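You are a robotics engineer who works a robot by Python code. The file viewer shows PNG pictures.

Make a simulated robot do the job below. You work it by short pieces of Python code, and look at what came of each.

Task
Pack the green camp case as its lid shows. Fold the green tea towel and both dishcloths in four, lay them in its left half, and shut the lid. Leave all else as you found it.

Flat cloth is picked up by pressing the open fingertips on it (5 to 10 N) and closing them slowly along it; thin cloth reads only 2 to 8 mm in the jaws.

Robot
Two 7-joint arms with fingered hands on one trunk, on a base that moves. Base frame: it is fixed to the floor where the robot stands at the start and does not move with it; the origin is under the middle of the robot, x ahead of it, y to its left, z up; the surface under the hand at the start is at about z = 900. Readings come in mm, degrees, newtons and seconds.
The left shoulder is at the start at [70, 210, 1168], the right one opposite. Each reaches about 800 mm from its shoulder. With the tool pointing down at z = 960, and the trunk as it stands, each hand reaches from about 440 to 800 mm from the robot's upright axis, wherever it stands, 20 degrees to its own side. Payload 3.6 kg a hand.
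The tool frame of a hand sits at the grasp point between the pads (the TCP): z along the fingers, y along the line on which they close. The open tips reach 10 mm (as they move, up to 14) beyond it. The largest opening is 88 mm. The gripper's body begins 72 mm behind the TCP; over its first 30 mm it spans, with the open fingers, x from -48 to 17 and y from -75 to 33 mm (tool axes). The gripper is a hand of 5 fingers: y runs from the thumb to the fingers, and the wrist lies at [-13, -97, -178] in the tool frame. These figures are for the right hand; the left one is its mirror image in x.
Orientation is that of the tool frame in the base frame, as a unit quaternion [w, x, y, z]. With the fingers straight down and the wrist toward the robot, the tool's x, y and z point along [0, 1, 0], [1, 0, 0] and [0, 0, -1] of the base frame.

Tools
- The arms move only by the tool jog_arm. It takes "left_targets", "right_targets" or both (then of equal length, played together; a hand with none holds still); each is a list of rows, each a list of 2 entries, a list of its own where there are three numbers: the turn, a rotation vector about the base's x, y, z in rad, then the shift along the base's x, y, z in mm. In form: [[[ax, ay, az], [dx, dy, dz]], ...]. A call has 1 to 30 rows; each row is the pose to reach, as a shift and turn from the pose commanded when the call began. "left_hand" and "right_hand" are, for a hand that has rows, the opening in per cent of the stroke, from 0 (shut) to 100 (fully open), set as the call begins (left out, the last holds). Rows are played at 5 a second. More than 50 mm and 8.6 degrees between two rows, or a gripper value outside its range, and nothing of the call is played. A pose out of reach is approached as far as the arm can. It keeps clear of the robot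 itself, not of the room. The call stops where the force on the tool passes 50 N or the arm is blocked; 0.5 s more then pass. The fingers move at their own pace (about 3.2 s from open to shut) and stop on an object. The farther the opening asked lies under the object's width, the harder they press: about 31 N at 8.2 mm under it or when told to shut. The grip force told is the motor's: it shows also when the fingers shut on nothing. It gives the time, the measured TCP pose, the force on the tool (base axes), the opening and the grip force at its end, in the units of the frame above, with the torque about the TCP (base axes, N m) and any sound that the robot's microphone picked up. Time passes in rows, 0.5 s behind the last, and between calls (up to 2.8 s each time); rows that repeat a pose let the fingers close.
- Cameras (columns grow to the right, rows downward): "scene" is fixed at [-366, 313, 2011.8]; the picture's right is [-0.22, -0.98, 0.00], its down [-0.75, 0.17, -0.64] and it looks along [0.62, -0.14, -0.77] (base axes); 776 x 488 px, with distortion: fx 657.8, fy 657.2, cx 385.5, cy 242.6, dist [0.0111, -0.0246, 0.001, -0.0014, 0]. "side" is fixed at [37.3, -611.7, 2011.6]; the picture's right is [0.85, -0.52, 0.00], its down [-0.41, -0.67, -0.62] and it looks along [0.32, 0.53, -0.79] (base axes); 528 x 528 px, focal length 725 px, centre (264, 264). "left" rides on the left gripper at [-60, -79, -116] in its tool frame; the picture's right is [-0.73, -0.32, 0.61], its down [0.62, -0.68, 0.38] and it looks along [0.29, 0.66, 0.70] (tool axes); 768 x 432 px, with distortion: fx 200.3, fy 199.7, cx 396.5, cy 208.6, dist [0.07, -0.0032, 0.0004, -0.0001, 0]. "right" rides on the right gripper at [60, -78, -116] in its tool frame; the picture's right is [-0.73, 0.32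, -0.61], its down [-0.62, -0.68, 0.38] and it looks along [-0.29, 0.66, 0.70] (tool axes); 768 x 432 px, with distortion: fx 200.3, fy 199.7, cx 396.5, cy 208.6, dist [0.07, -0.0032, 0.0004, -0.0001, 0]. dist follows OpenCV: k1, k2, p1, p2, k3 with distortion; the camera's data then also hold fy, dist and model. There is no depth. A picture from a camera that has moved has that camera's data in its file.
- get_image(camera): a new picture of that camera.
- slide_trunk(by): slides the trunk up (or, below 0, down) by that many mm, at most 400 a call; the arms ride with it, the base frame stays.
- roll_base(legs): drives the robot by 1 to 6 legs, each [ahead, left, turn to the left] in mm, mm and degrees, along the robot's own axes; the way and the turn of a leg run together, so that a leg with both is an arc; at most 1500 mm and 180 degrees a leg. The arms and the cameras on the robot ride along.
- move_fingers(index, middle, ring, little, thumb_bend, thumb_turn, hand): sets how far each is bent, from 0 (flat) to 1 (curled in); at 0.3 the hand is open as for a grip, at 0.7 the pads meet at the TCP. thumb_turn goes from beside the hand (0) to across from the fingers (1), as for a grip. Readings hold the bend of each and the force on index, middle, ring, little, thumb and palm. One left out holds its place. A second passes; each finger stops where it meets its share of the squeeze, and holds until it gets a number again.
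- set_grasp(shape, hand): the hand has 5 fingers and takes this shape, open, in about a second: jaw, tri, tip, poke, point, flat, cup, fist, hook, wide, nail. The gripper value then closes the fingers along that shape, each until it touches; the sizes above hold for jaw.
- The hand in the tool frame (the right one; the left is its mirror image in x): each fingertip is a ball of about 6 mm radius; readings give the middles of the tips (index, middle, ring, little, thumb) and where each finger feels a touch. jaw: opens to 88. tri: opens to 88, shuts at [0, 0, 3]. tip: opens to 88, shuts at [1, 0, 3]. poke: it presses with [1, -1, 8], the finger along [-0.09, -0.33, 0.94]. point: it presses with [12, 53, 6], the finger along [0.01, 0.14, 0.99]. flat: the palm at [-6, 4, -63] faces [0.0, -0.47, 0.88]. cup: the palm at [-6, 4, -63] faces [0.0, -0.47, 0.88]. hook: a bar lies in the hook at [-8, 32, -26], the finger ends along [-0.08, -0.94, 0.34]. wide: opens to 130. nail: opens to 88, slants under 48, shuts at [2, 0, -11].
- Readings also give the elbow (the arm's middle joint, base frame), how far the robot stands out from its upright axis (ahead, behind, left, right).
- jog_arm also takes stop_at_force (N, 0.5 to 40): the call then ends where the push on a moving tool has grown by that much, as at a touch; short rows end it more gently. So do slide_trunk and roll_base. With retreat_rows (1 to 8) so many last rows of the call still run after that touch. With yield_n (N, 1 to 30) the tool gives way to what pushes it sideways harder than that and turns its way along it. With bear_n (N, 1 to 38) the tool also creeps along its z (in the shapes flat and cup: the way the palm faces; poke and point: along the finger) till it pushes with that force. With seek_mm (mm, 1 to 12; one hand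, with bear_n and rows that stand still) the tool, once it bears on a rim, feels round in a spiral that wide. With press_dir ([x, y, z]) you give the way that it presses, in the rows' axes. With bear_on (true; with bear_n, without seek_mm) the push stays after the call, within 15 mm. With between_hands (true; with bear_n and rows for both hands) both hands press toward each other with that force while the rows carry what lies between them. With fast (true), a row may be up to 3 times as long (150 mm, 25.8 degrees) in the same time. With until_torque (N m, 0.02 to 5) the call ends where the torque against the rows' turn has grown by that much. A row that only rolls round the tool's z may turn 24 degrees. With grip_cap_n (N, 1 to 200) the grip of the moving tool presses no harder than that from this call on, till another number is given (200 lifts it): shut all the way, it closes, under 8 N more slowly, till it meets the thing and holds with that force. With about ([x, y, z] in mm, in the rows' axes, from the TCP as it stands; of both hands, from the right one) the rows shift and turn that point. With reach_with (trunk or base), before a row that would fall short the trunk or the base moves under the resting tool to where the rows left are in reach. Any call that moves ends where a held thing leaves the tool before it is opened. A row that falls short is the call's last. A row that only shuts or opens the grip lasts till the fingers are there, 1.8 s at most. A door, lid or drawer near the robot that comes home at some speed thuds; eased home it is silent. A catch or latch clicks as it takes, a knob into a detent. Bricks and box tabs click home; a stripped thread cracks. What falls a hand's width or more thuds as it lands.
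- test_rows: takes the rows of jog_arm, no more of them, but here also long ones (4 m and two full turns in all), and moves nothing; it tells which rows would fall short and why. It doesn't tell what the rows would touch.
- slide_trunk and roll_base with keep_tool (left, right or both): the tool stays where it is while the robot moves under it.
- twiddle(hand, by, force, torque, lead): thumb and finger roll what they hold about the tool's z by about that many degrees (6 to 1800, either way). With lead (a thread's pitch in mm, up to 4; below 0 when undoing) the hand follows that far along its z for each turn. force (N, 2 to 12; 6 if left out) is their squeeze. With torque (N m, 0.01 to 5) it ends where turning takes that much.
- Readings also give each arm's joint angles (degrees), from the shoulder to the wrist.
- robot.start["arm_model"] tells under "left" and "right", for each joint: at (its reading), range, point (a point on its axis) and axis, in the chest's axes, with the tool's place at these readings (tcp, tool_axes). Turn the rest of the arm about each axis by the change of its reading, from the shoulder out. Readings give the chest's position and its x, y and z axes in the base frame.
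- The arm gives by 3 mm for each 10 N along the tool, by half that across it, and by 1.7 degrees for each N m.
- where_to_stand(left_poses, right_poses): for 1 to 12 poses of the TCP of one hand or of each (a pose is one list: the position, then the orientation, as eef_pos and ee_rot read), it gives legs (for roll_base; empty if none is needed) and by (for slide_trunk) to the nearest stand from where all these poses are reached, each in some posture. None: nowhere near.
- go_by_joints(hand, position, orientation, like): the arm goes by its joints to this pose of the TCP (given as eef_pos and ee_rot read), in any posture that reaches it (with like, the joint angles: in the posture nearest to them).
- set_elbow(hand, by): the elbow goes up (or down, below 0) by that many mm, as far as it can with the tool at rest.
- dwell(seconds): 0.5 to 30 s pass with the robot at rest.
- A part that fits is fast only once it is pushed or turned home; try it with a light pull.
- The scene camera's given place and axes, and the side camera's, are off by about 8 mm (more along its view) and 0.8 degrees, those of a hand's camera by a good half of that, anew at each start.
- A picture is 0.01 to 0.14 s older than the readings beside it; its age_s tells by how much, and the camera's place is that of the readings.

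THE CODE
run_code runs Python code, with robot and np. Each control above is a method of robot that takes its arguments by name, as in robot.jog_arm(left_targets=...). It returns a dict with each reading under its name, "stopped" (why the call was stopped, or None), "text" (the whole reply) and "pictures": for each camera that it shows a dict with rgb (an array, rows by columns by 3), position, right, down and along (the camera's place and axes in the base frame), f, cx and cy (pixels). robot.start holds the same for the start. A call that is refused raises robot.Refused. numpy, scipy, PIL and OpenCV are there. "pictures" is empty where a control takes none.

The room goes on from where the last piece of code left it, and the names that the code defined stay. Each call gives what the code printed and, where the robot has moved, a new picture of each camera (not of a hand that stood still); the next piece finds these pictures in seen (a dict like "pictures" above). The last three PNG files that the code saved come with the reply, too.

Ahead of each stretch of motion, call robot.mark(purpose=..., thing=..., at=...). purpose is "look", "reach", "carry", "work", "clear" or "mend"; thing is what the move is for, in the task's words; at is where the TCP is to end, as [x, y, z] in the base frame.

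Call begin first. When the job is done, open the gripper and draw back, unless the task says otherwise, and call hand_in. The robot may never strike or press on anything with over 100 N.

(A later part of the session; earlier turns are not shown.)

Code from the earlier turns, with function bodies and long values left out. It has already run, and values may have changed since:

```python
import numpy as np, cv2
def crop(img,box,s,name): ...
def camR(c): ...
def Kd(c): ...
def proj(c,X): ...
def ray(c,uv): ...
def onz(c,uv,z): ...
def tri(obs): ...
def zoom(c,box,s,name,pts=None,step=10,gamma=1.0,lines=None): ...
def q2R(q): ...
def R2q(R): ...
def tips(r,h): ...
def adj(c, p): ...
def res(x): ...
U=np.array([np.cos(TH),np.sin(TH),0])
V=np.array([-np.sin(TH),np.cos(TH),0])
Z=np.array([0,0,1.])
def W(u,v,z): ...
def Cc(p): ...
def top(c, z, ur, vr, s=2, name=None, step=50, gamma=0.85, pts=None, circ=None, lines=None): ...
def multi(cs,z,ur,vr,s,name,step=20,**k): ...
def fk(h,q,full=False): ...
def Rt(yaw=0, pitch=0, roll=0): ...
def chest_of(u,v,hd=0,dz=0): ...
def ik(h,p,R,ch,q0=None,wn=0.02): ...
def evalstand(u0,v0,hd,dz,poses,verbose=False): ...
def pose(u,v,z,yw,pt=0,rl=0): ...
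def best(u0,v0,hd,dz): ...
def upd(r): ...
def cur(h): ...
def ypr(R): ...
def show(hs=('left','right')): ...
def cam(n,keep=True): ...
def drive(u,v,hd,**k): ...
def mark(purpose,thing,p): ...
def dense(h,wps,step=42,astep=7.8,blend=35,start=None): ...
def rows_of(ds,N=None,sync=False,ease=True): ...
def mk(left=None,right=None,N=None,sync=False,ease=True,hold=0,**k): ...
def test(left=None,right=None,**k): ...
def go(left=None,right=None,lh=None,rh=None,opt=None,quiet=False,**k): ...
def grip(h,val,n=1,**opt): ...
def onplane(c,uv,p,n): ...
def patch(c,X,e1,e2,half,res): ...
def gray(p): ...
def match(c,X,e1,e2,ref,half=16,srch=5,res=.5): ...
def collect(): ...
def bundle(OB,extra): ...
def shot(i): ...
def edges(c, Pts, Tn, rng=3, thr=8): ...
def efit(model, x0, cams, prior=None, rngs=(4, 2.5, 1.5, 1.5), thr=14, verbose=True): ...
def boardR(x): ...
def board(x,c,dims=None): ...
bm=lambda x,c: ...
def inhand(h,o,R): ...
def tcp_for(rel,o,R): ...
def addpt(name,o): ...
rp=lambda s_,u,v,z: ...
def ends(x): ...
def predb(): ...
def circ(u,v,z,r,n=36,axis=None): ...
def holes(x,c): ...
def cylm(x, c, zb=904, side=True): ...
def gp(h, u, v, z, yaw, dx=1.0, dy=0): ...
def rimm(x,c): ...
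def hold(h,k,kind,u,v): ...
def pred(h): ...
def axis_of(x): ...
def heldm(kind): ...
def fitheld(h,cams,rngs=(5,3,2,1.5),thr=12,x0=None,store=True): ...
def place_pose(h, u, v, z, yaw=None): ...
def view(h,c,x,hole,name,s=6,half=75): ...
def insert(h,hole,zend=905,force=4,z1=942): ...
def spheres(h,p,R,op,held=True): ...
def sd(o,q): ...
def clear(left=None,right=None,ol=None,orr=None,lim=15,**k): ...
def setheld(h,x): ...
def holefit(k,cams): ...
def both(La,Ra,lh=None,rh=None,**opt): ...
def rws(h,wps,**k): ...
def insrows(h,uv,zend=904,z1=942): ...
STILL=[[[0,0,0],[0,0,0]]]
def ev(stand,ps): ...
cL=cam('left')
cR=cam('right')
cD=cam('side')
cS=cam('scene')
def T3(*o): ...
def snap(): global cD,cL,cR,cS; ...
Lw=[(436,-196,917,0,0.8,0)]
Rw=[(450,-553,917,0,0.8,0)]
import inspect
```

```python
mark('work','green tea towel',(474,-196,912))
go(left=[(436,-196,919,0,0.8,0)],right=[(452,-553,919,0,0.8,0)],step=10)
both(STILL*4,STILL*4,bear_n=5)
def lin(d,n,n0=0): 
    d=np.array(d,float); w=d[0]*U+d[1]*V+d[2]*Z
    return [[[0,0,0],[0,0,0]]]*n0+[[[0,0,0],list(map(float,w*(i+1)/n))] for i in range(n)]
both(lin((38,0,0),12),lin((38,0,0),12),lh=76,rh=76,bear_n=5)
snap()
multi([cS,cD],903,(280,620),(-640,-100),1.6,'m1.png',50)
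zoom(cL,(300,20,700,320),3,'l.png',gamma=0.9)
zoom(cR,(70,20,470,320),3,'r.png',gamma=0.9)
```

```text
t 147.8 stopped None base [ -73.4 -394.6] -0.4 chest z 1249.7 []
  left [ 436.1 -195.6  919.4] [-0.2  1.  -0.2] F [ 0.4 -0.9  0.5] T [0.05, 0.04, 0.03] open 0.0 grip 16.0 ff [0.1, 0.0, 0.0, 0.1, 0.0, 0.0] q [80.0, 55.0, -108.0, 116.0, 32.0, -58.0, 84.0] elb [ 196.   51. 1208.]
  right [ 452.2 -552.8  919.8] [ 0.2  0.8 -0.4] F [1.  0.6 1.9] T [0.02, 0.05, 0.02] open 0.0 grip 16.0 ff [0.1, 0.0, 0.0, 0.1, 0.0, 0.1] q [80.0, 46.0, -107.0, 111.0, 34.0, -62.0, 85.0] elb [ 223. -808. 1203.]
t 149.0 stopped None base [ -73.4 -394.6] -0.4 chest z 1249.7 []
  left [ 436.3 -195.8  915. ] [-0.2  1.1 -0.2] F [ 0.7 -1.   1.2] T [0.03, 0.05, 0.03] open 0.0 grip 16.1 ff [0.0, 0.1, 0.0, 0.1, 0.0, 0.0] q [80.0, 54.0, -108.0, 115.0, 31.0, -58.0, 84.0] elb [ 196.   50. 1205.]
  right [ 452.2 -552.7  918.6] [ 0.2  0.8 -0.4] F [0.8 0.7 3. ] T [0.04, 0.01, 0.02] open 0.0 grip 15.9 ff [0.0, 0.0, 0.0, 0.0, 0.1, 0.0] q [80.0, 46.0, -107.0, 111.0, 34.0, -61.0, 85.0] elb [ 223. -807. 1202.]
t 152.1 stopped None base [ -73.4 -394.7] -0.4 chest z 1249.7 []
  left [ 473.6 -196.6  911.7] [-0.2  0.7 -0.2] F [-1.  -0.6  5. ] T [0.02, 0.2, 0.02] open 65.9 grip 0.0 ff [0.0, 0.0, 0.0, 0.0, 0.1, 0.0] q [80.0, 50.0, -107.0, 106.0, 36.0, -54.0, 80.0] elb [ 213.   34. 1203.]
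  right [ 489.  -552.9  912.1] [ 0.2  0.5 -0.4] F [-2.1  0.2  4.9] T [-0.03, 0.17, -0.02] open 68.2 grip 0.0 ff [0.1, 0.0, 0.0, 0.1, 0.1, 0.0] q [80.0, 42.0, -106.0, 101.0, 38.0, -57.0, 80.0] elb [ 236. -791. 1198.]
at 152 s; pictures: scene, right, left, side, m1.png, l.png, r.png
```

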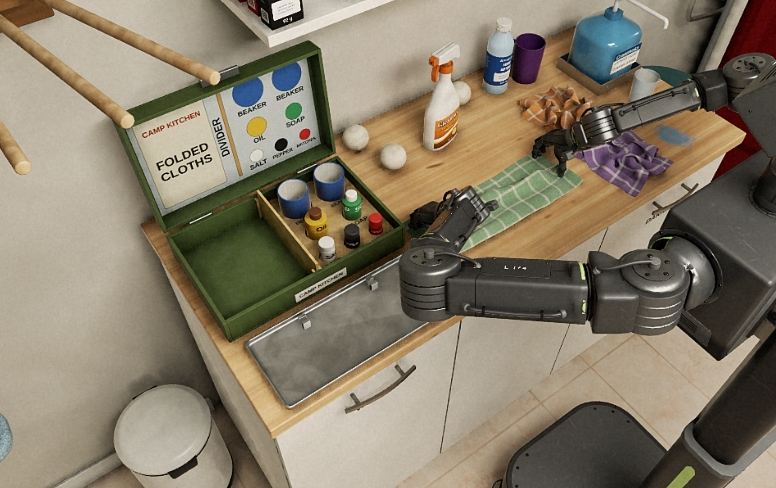

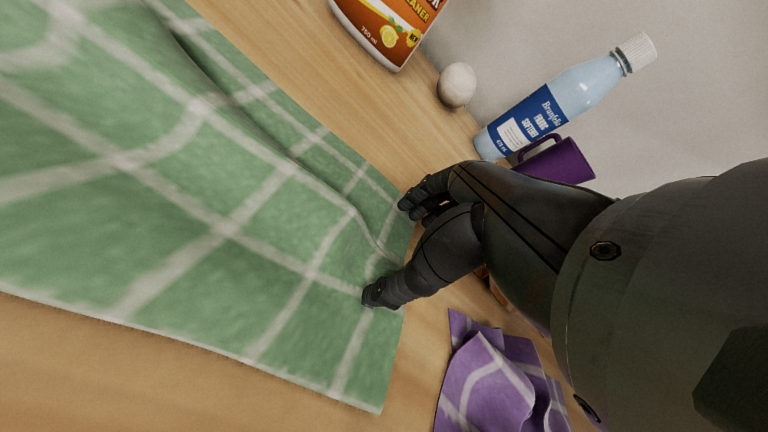

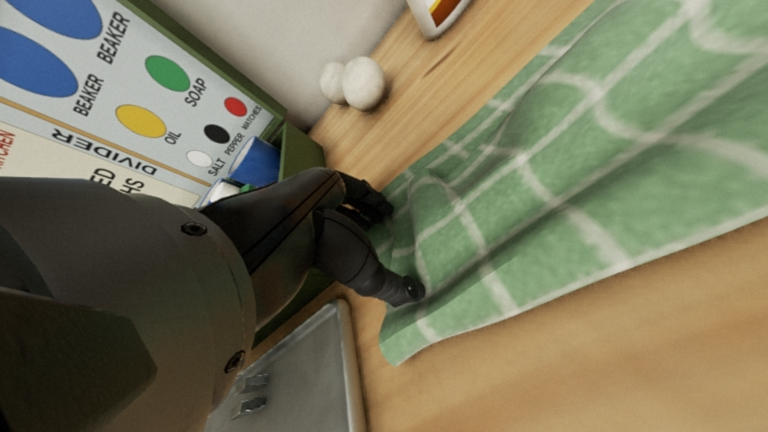

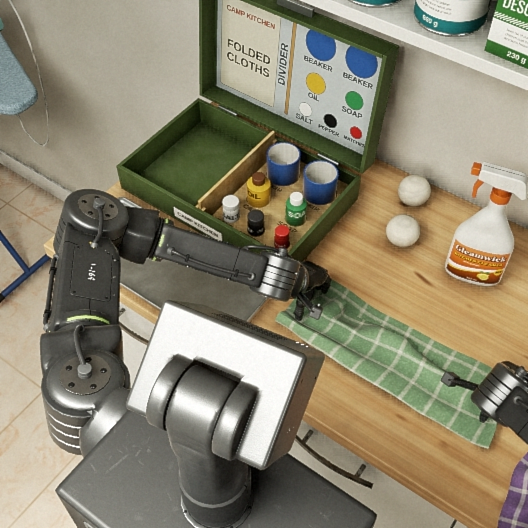

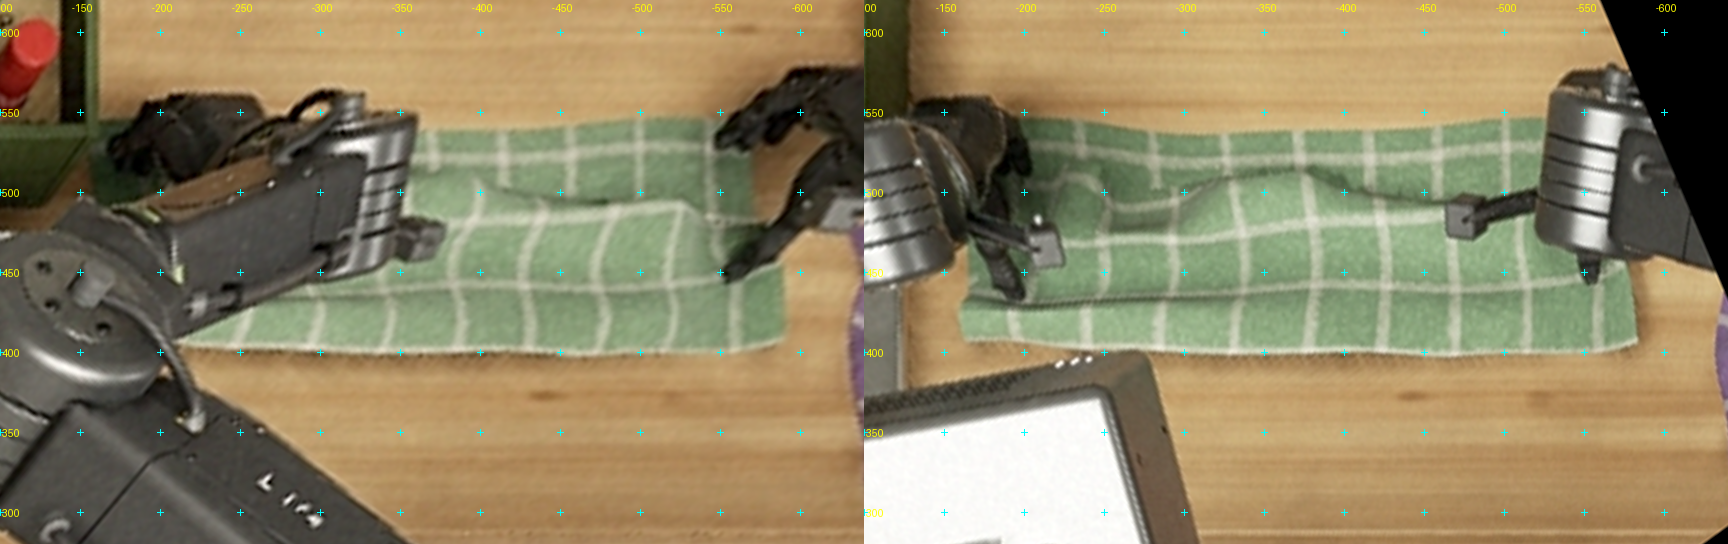

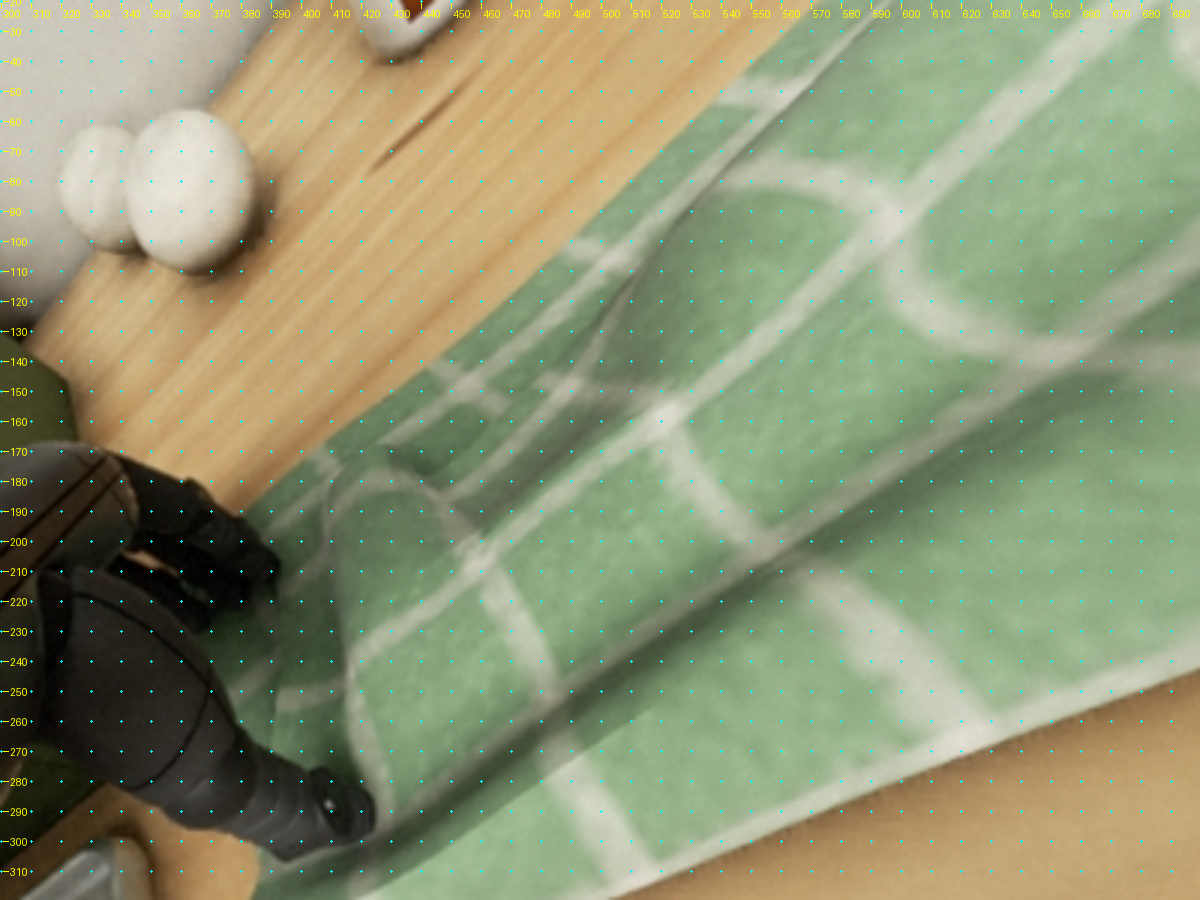

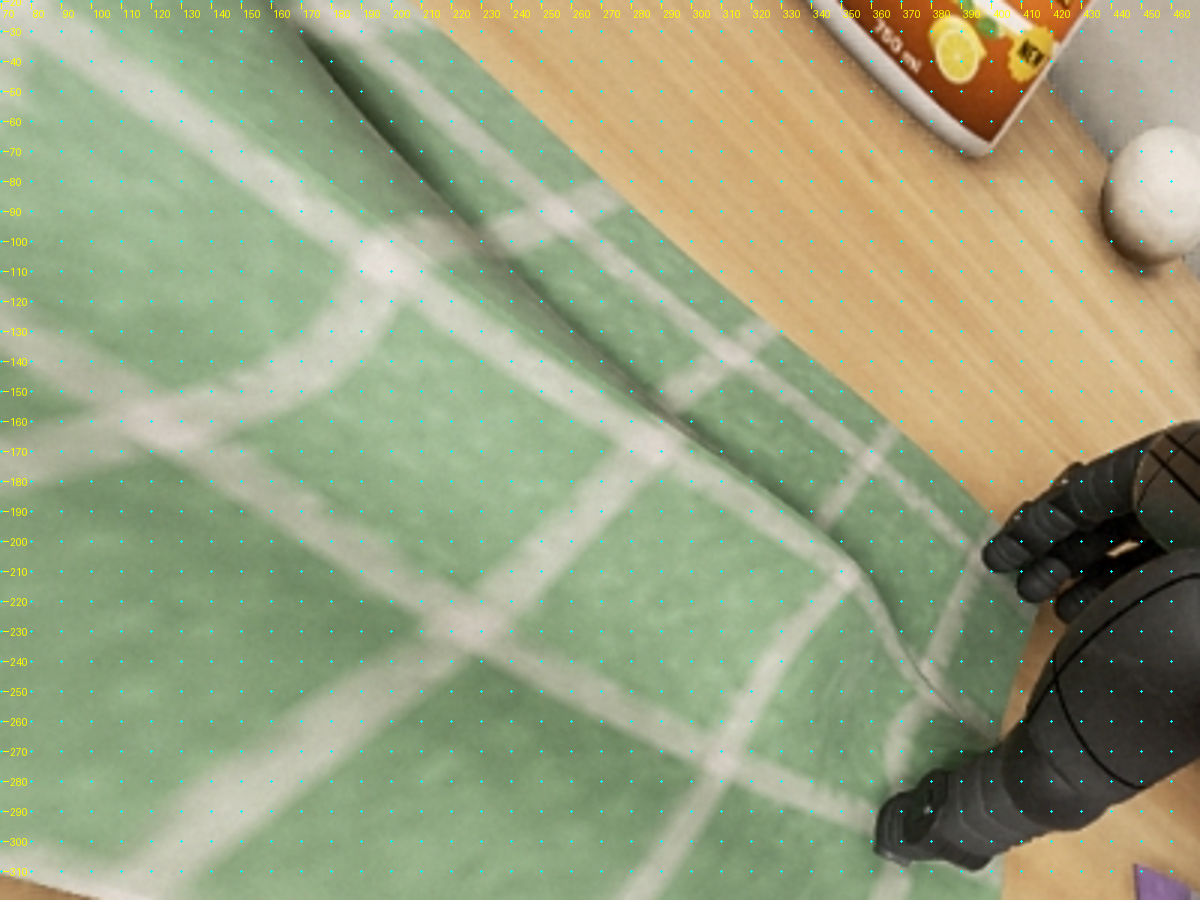

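```python
mark('clear','green tea towel',(450,-196,1000))
go(left=[(474,-196,945,0,0.8,0),(455,-200,1000,0,0.8,0)],right=[(489,-553,945,0,0.8,0),(470,-553,1000,0,0.8,0)],step=25)
snap()
multi([cS,cD],903,(330,620),(-640,-100),1.6,'m1.png',50)
zoom(cL,(340,20,740,320),3,'l.png',gamma=0.9)
zoom(cR,(40,40,440,340),3,'r.png',gamma=0.9)
```

```text
t 153.8 stopped None base [ -73.4 -394.7] -0.4 chest z 1250.1 []
  left [ 455.8 -199.   998. ] [-0.2  1.  -0.2] F [ 0.2  0.2 -0.4] T [-0.0, -0.01, -0.03] open 67.9 grip 0.1 ff [0.1, 0.0, 0.1, 0.0, 0.0, 0.0] q [89.0, 56.0, -103.0, 117.0, 45.0, -64.0, 76.0] elb [ 197.   54. 1241.]
  right [ 471.2 -553.3  997.2] [-0.2  1.1  0.4] F [ 0.7  0.  -0.6] T [-0.01, 0.04, 0.0] open 67.9 grip 0.1 ff [0.1, 0.0, 0.0, 0.0, 0.0, 0.1] q [89.0, 48.0, -102.0, 113.0, 46.0, -65.0, 78.0] elb [ 223. -813. 1238.]
at 154 s; pictures: scene, right, left, side, m1.png, l.png, r.png
```

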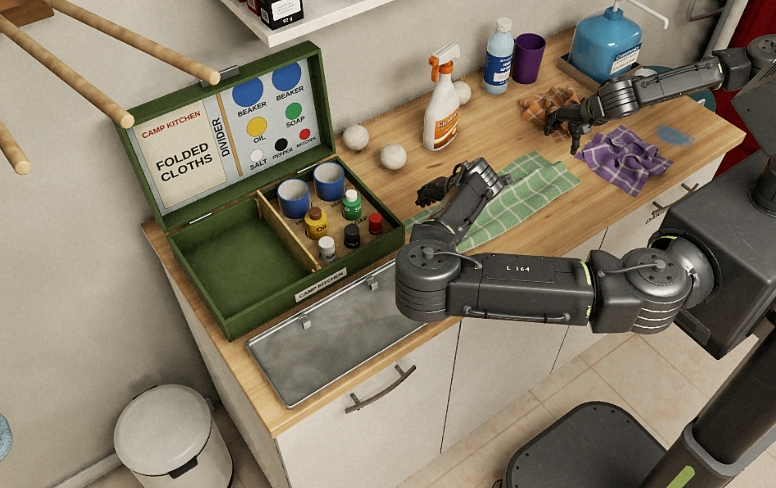

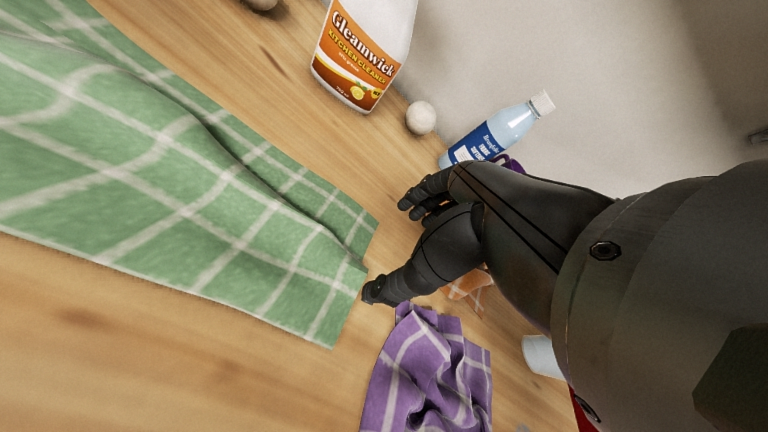

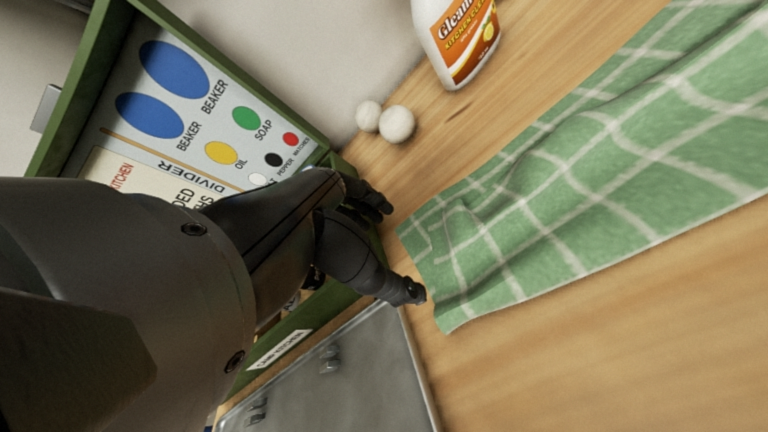

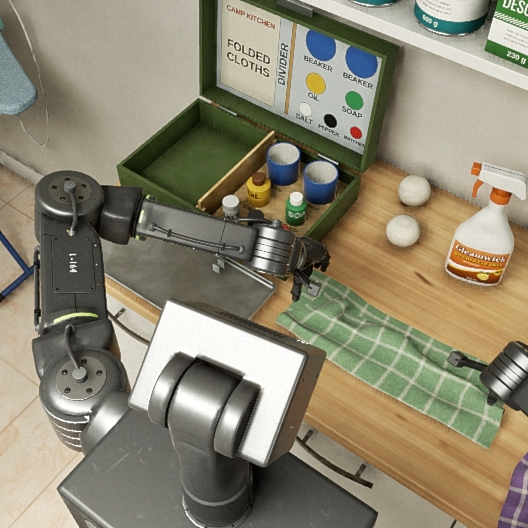

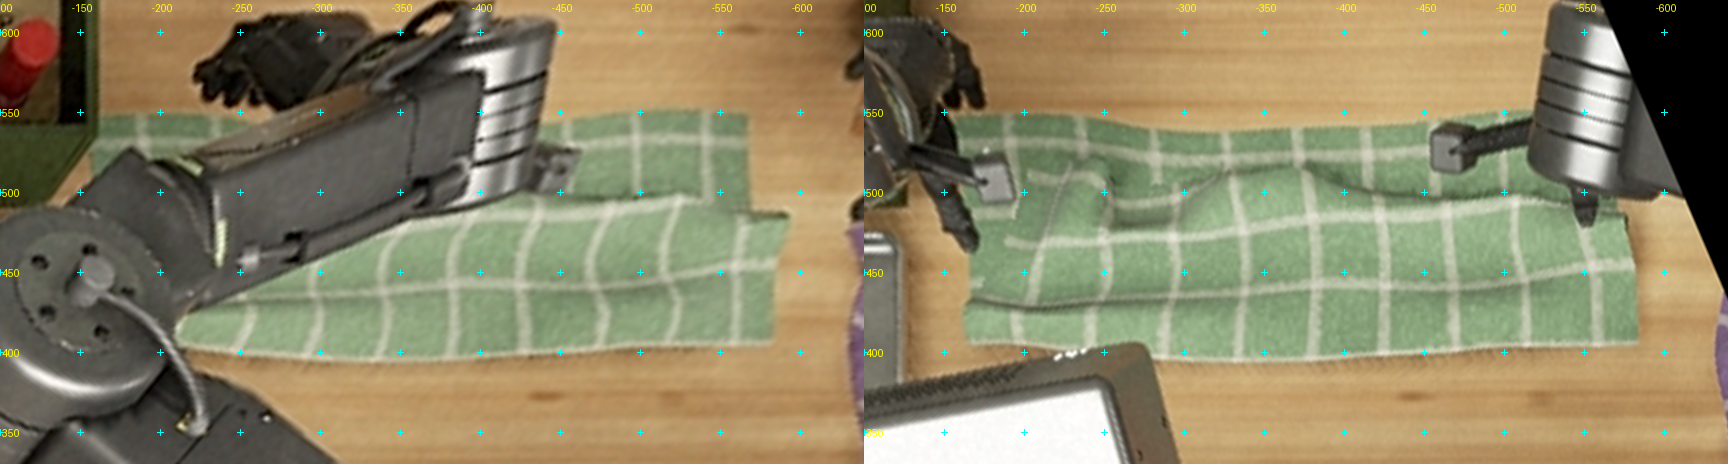

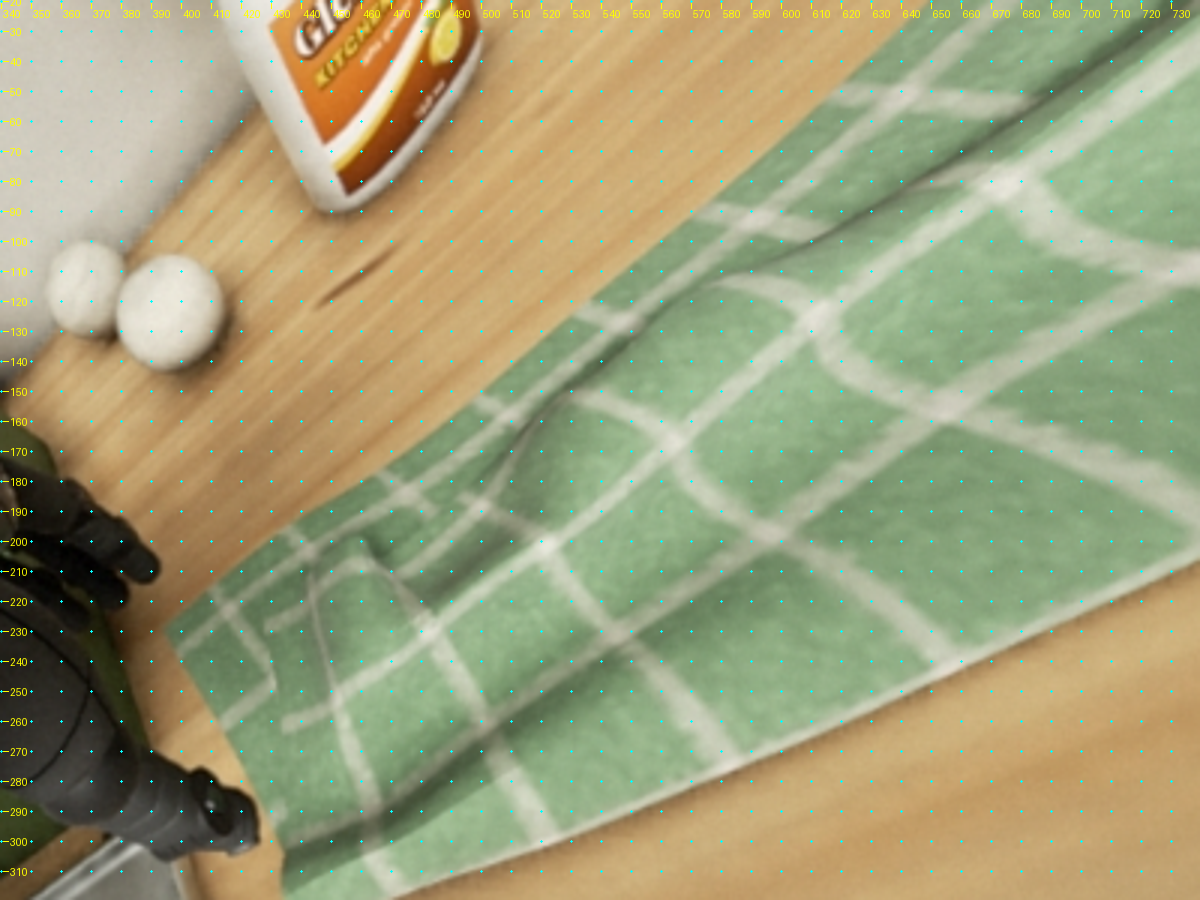

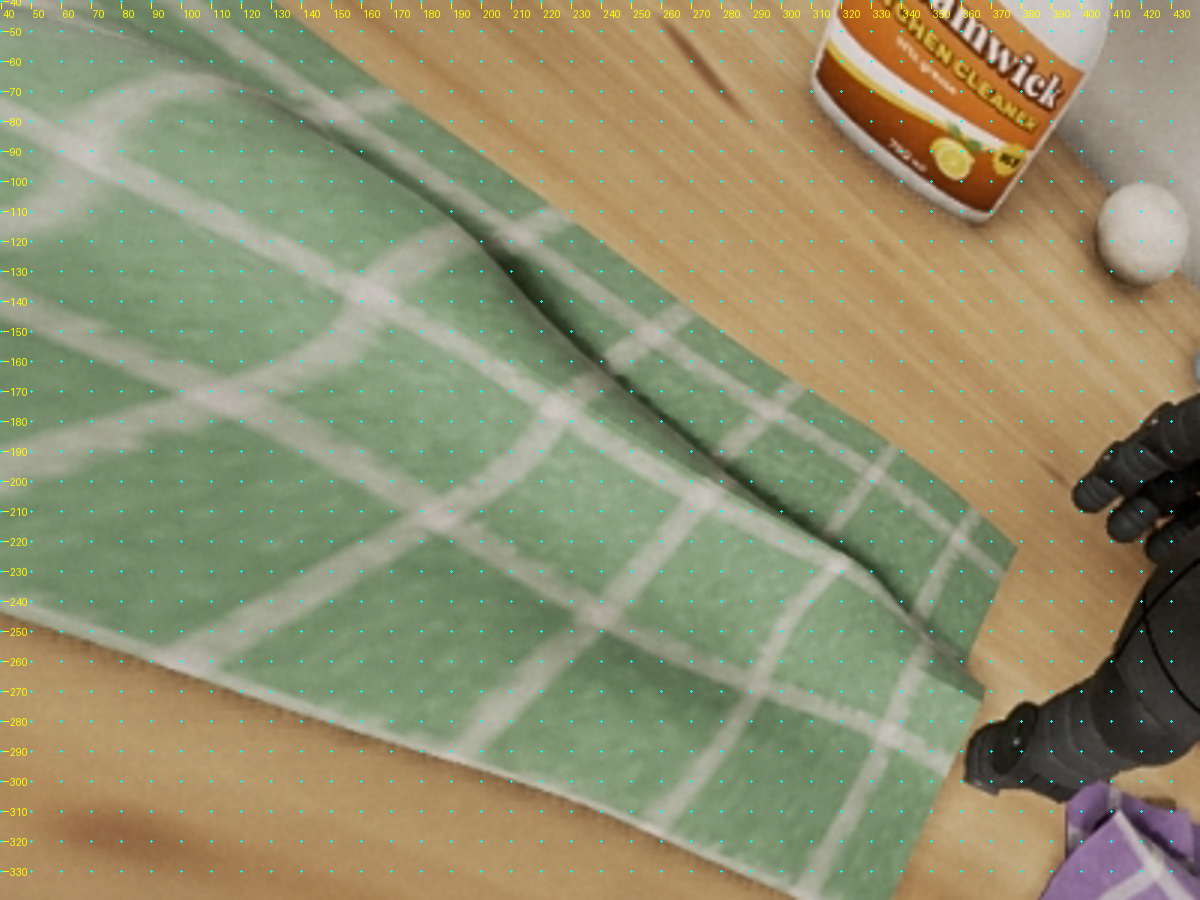

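```python
multi([cR,cS],908,(380,570),(-610,-330),3,'m1.png',25)
multi([cL,cD],908,(380,570),(-420,-140),3,'m2.png',25)
zoom(cS,(480,140,600,230),10,'s.png')
```

```text
at 154 s; pictures: m1.png, m2.png, s.png
```

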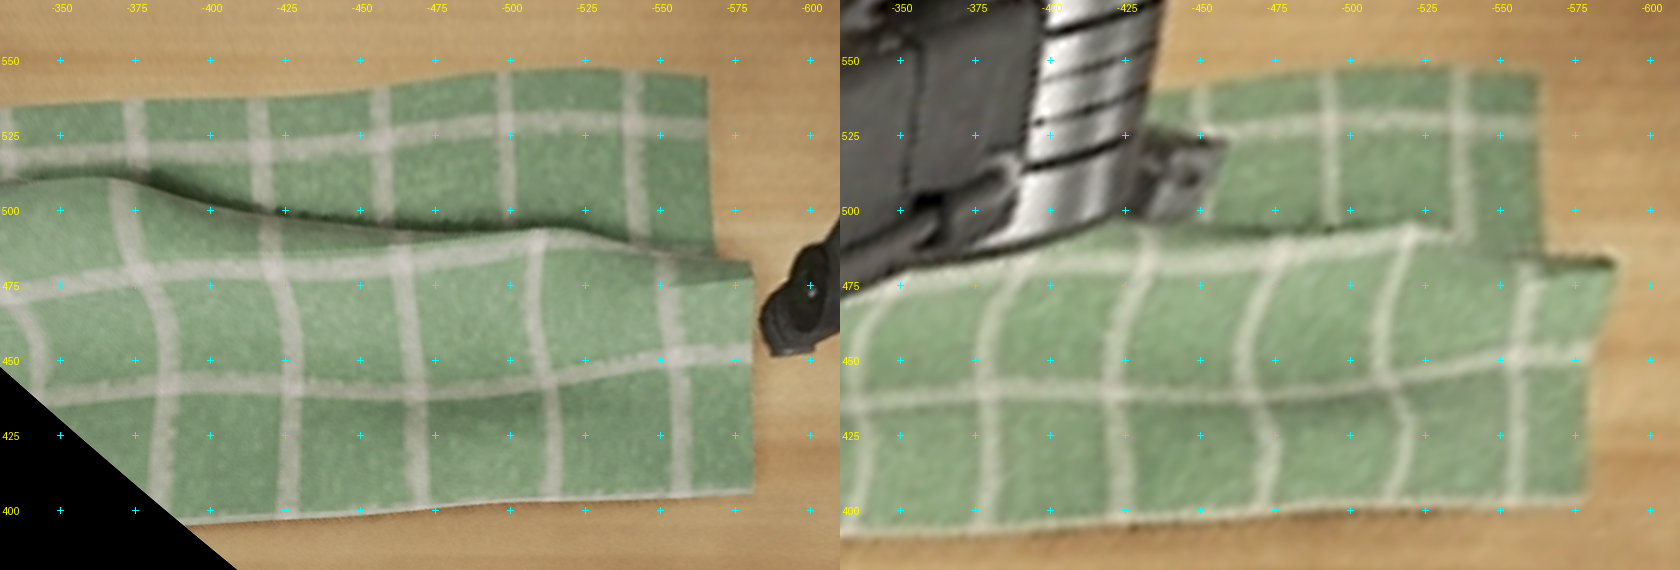

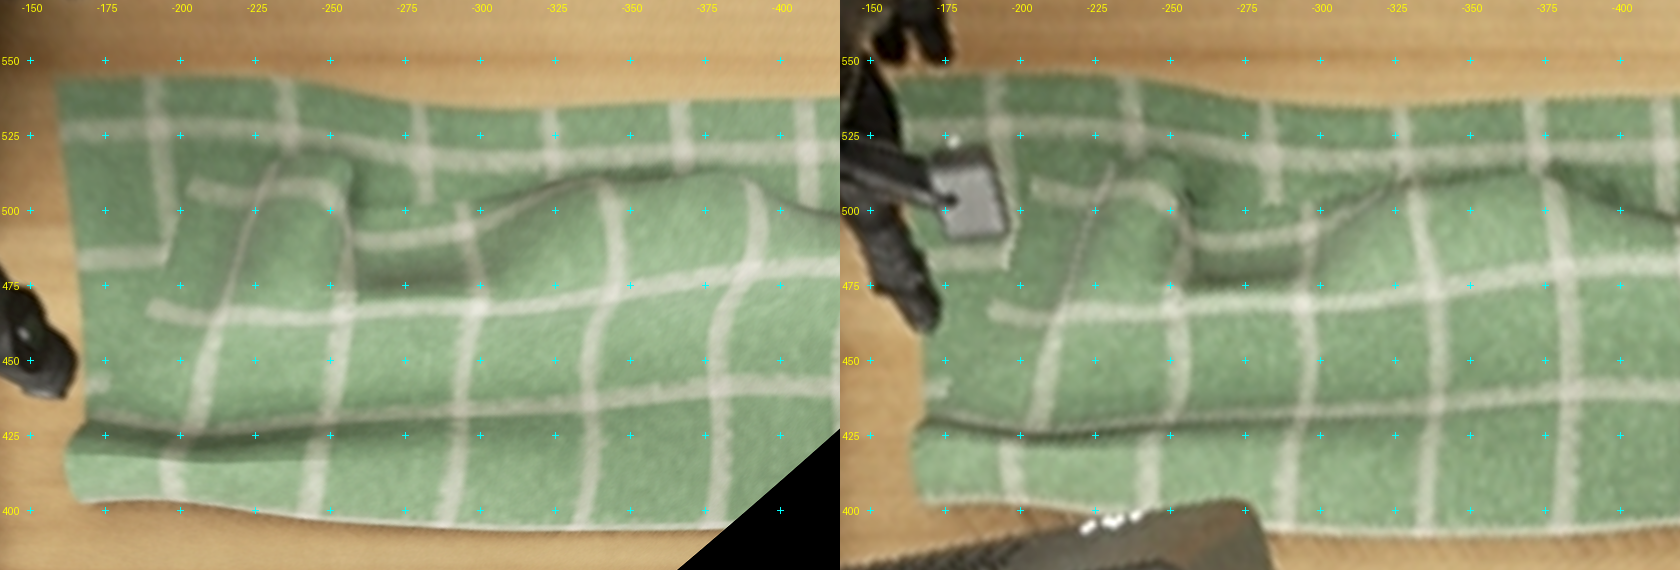

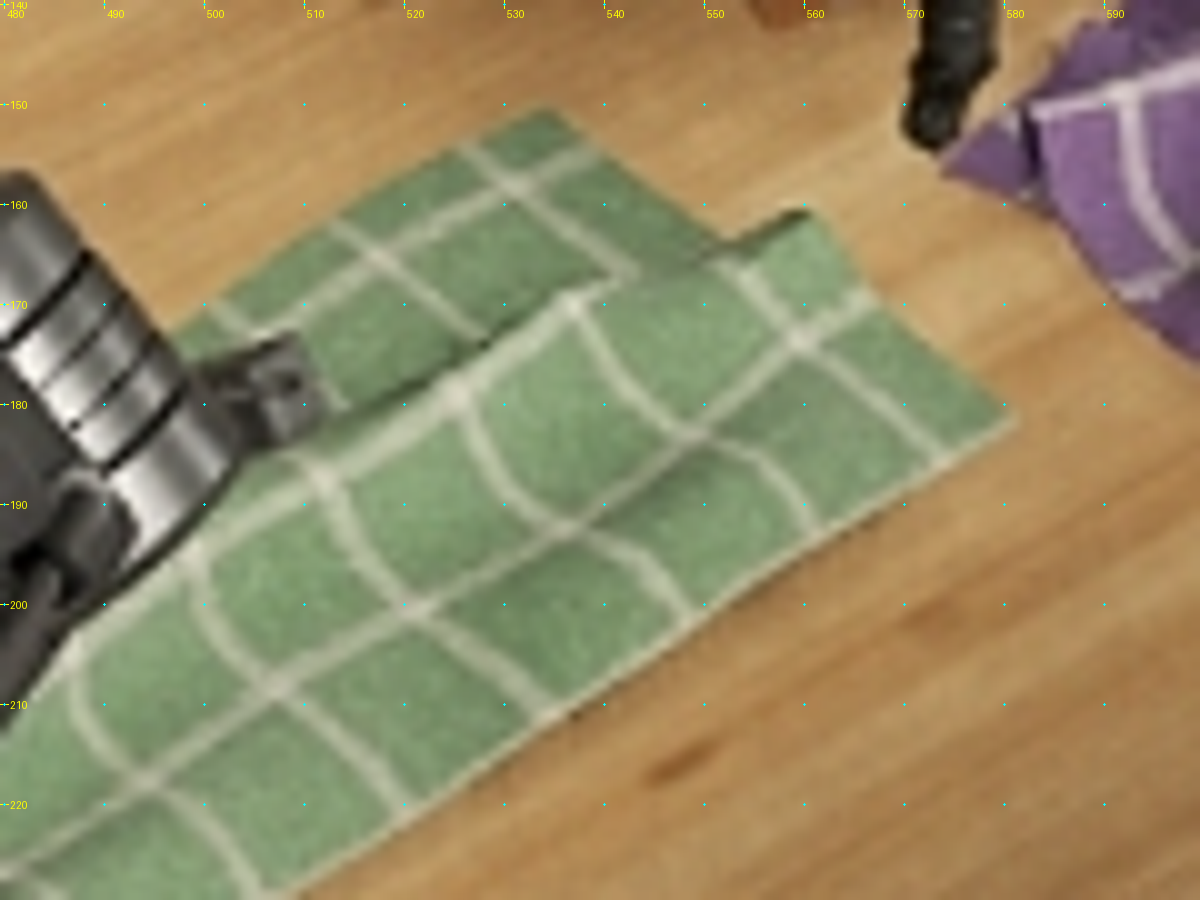

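```python
mark('mend','green tea towel',(417,-210,911))
Lw=[(425,-208,960,0,0.8,0),(417,-210,930,0,0.8,0),(417,-210,916,0,0.8,0,{'step':8})]
Rw=[(430,-495,960,0,0.8,0),(418,-485,930,0,0.8,0),(418,-485,916,0,0.8,0,{'step':8})]
clear(Lw,Rw,ol=42,orr=42)
go(left=Lw,right=Rw,lh=42,rh=42,step=25)
both(STILL*5,STILL*5,bear_n=9)
snap()
zoom(cL,(340,160,560,340),5,'l.png',gamma=0.9)
zoom(cR,(220,160,440,340),5,'r.png',gamma=0.9)
```

```text
7 rows; hands apart 111 {}
every row is in reach
t 155.8 stopped None base [ -73.4 -394.7] -0.4 chest z 1249.8 []
  left [ 417.2 -210.4  915.5] [0.2 0.5 0.1] F [ 0.  -0.2  0.3] T [0.04, 0.01, 0.0] open 36.3 grip 0.0 ff [0.1, 0.0, 0.1, 0.1, 0.1, 0.1] q [79.0, 54.0, -108.0, 119.0, 30.0, -63.0, 88.0] elb [ 199.   47. 1202.]
  right [ 417.7 -484.5  916.3] [ 0.2  0.7 -0.1] F [-0.2  0.2 -0.3] T [-0.04, -0.04, 0.0] open 35.9 grip 0.1 ff [0.0, 0.0, 0.1, 0.1, 0.0, 0.1] q [78.0, 37.0, -107.0, 115.0, 31.0, -72.0, 94.0] elb [ 250. -767. 1188.]
t 157.4 stopped None base [ -73.4 -394.7] -0.4 chest z 1249.9 []
  left [ 417.2 -210.7  911.1] [0.4 1.2 0.1] F [0.3 1.  9.1] T [0.06, -0.14, 0.04] open 35.9 grip 0.1 ff [0.0, 0.0, 0.0, 0.0, 0.0, 0.0] q [78.0, 53.0, -108.0, 119.0, 28.0, -62.0, 88.0] elb [ 200.   46. 1198.]
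  right [ 418.2 -484.7  910.6] [ 0.2  1.  -0. ] F [ 1.1 -0.9  8.1] T [-0.05, -0.11, -0.03] open 37.4 grip 0.1 ff [0.1, 0.0, 0.0, 0.0, 0.2, 0.0] q [77.0, 37.0, -107.0, 114.0, 30.0, -71.0, 94.0] elb [ 250. -766. 1184.]
at 157 s; pictures: scene, right, left, side, l.png, r.png
```

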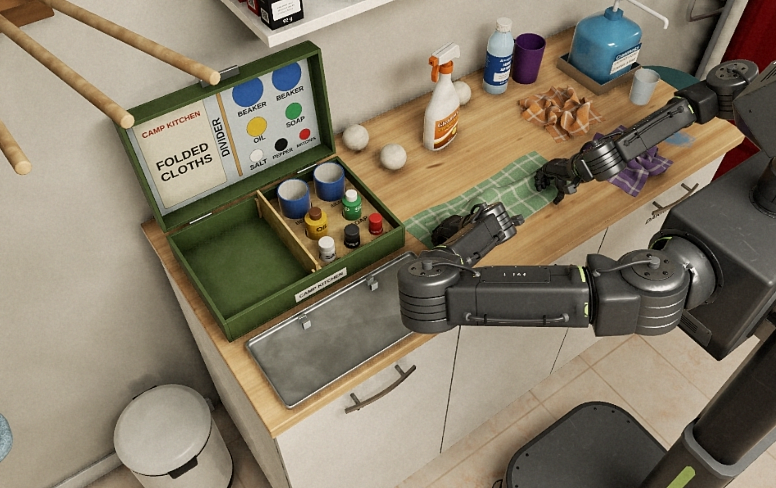

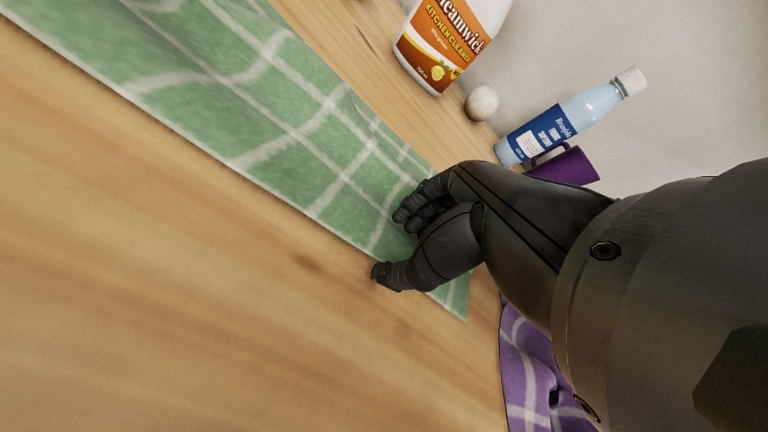

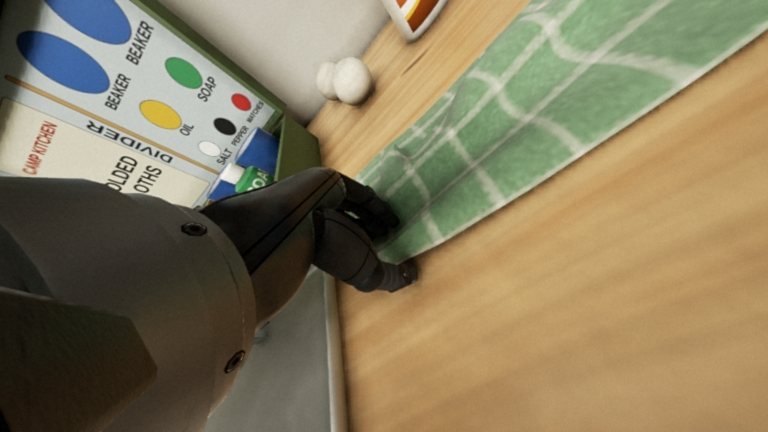

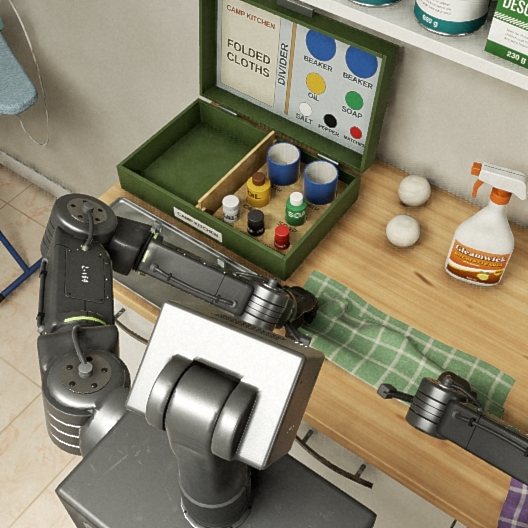

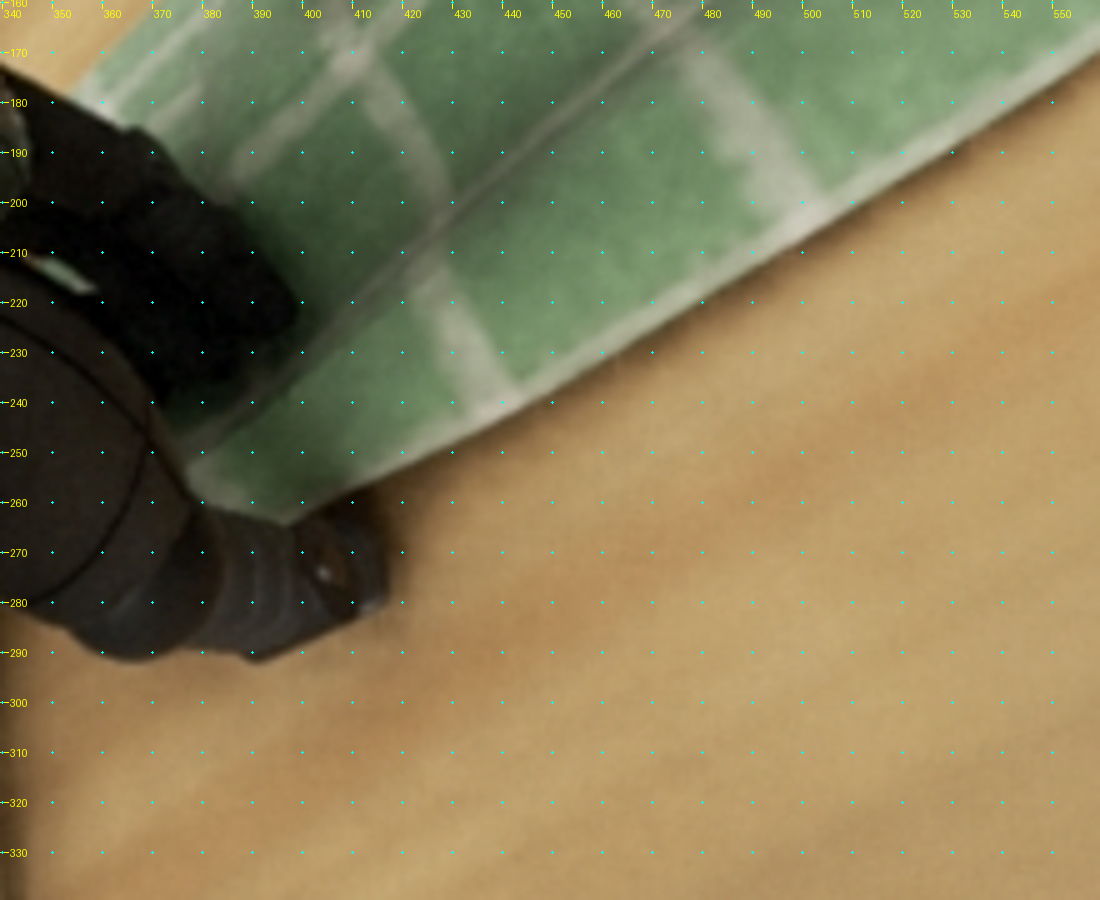

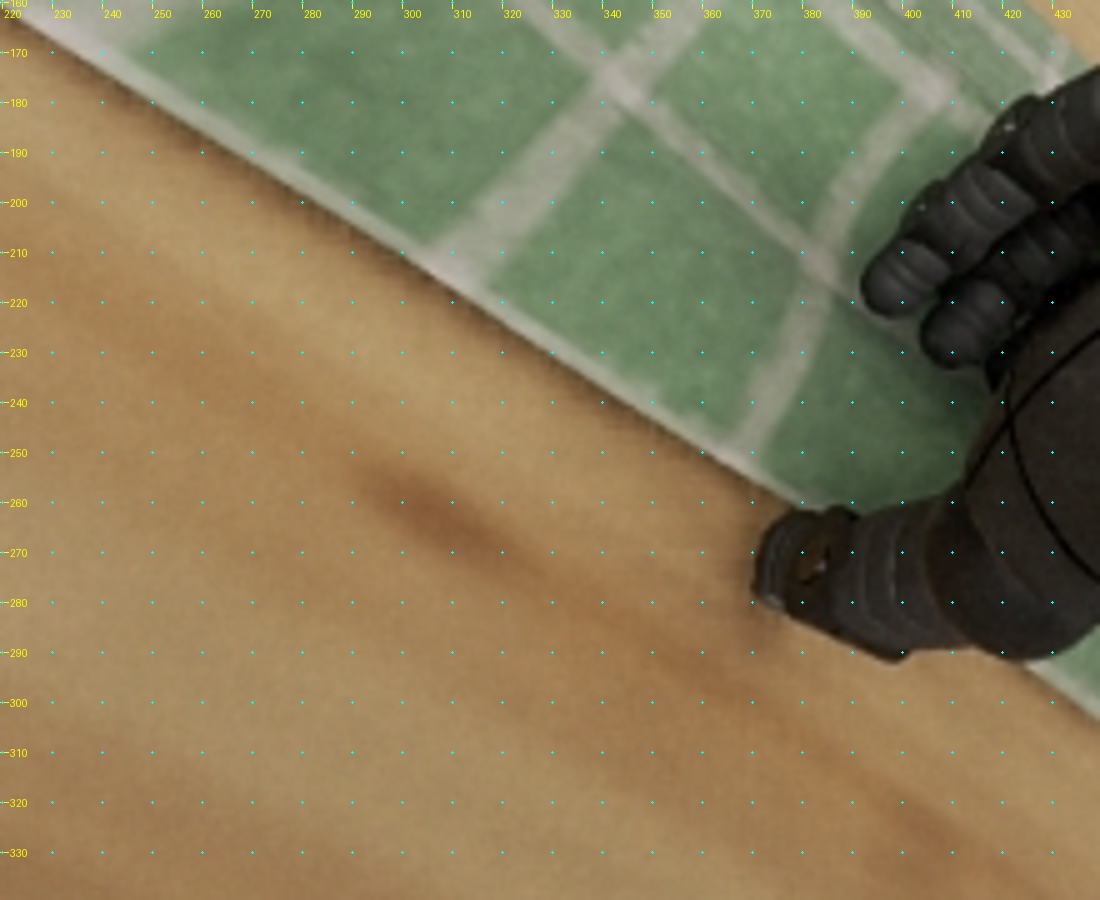

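```python
both(STILL*8,STILL*8,lh=0,rh=0,bear_n=9,grip_cap_n=7)
snap()
zoom(cL,(340,160,560,340),5,'l.png',gamma=0.9)
zoom(cR,(220,160,440,340),5,'r.png',gamma=0.9)
```

```text
t 160.8 stopped None base [ -73.4 -394.6] -0.4 chest z 1249.9 []
  left [ 416.7 -211.   911.3] [ 0.2  1.1 -0.1] F [-1.6 -0.1  9.1] T [-0.05, -0.1, -0.01] open 7.8 grip 7.1 ff [0.0, 0.0, 0.0, 0.0, 0.0, 0.0] q [78.0, 53.0, -108.0, 118.0, 28.0, -62.0, 88.0] elb [ 200.   46. 1198.]
  right [ 417.7 -484.1  910.7] [ 0.4  1.  -0.2] F [0.5 0.5 9.1] T [-0.07, -0.0, 0.11] open 9.4 grip 6.9 ff [0.0, 0.1, 0.0, 0.1, 0.0, 0.1] q [77.0, 37.0, -107.0, 114.0, 30.0, -71.0, 94.0] elb [ 251. -765. 1184.]
at 161 s; pictures: scene, right, left, side, l.png, r.png
```

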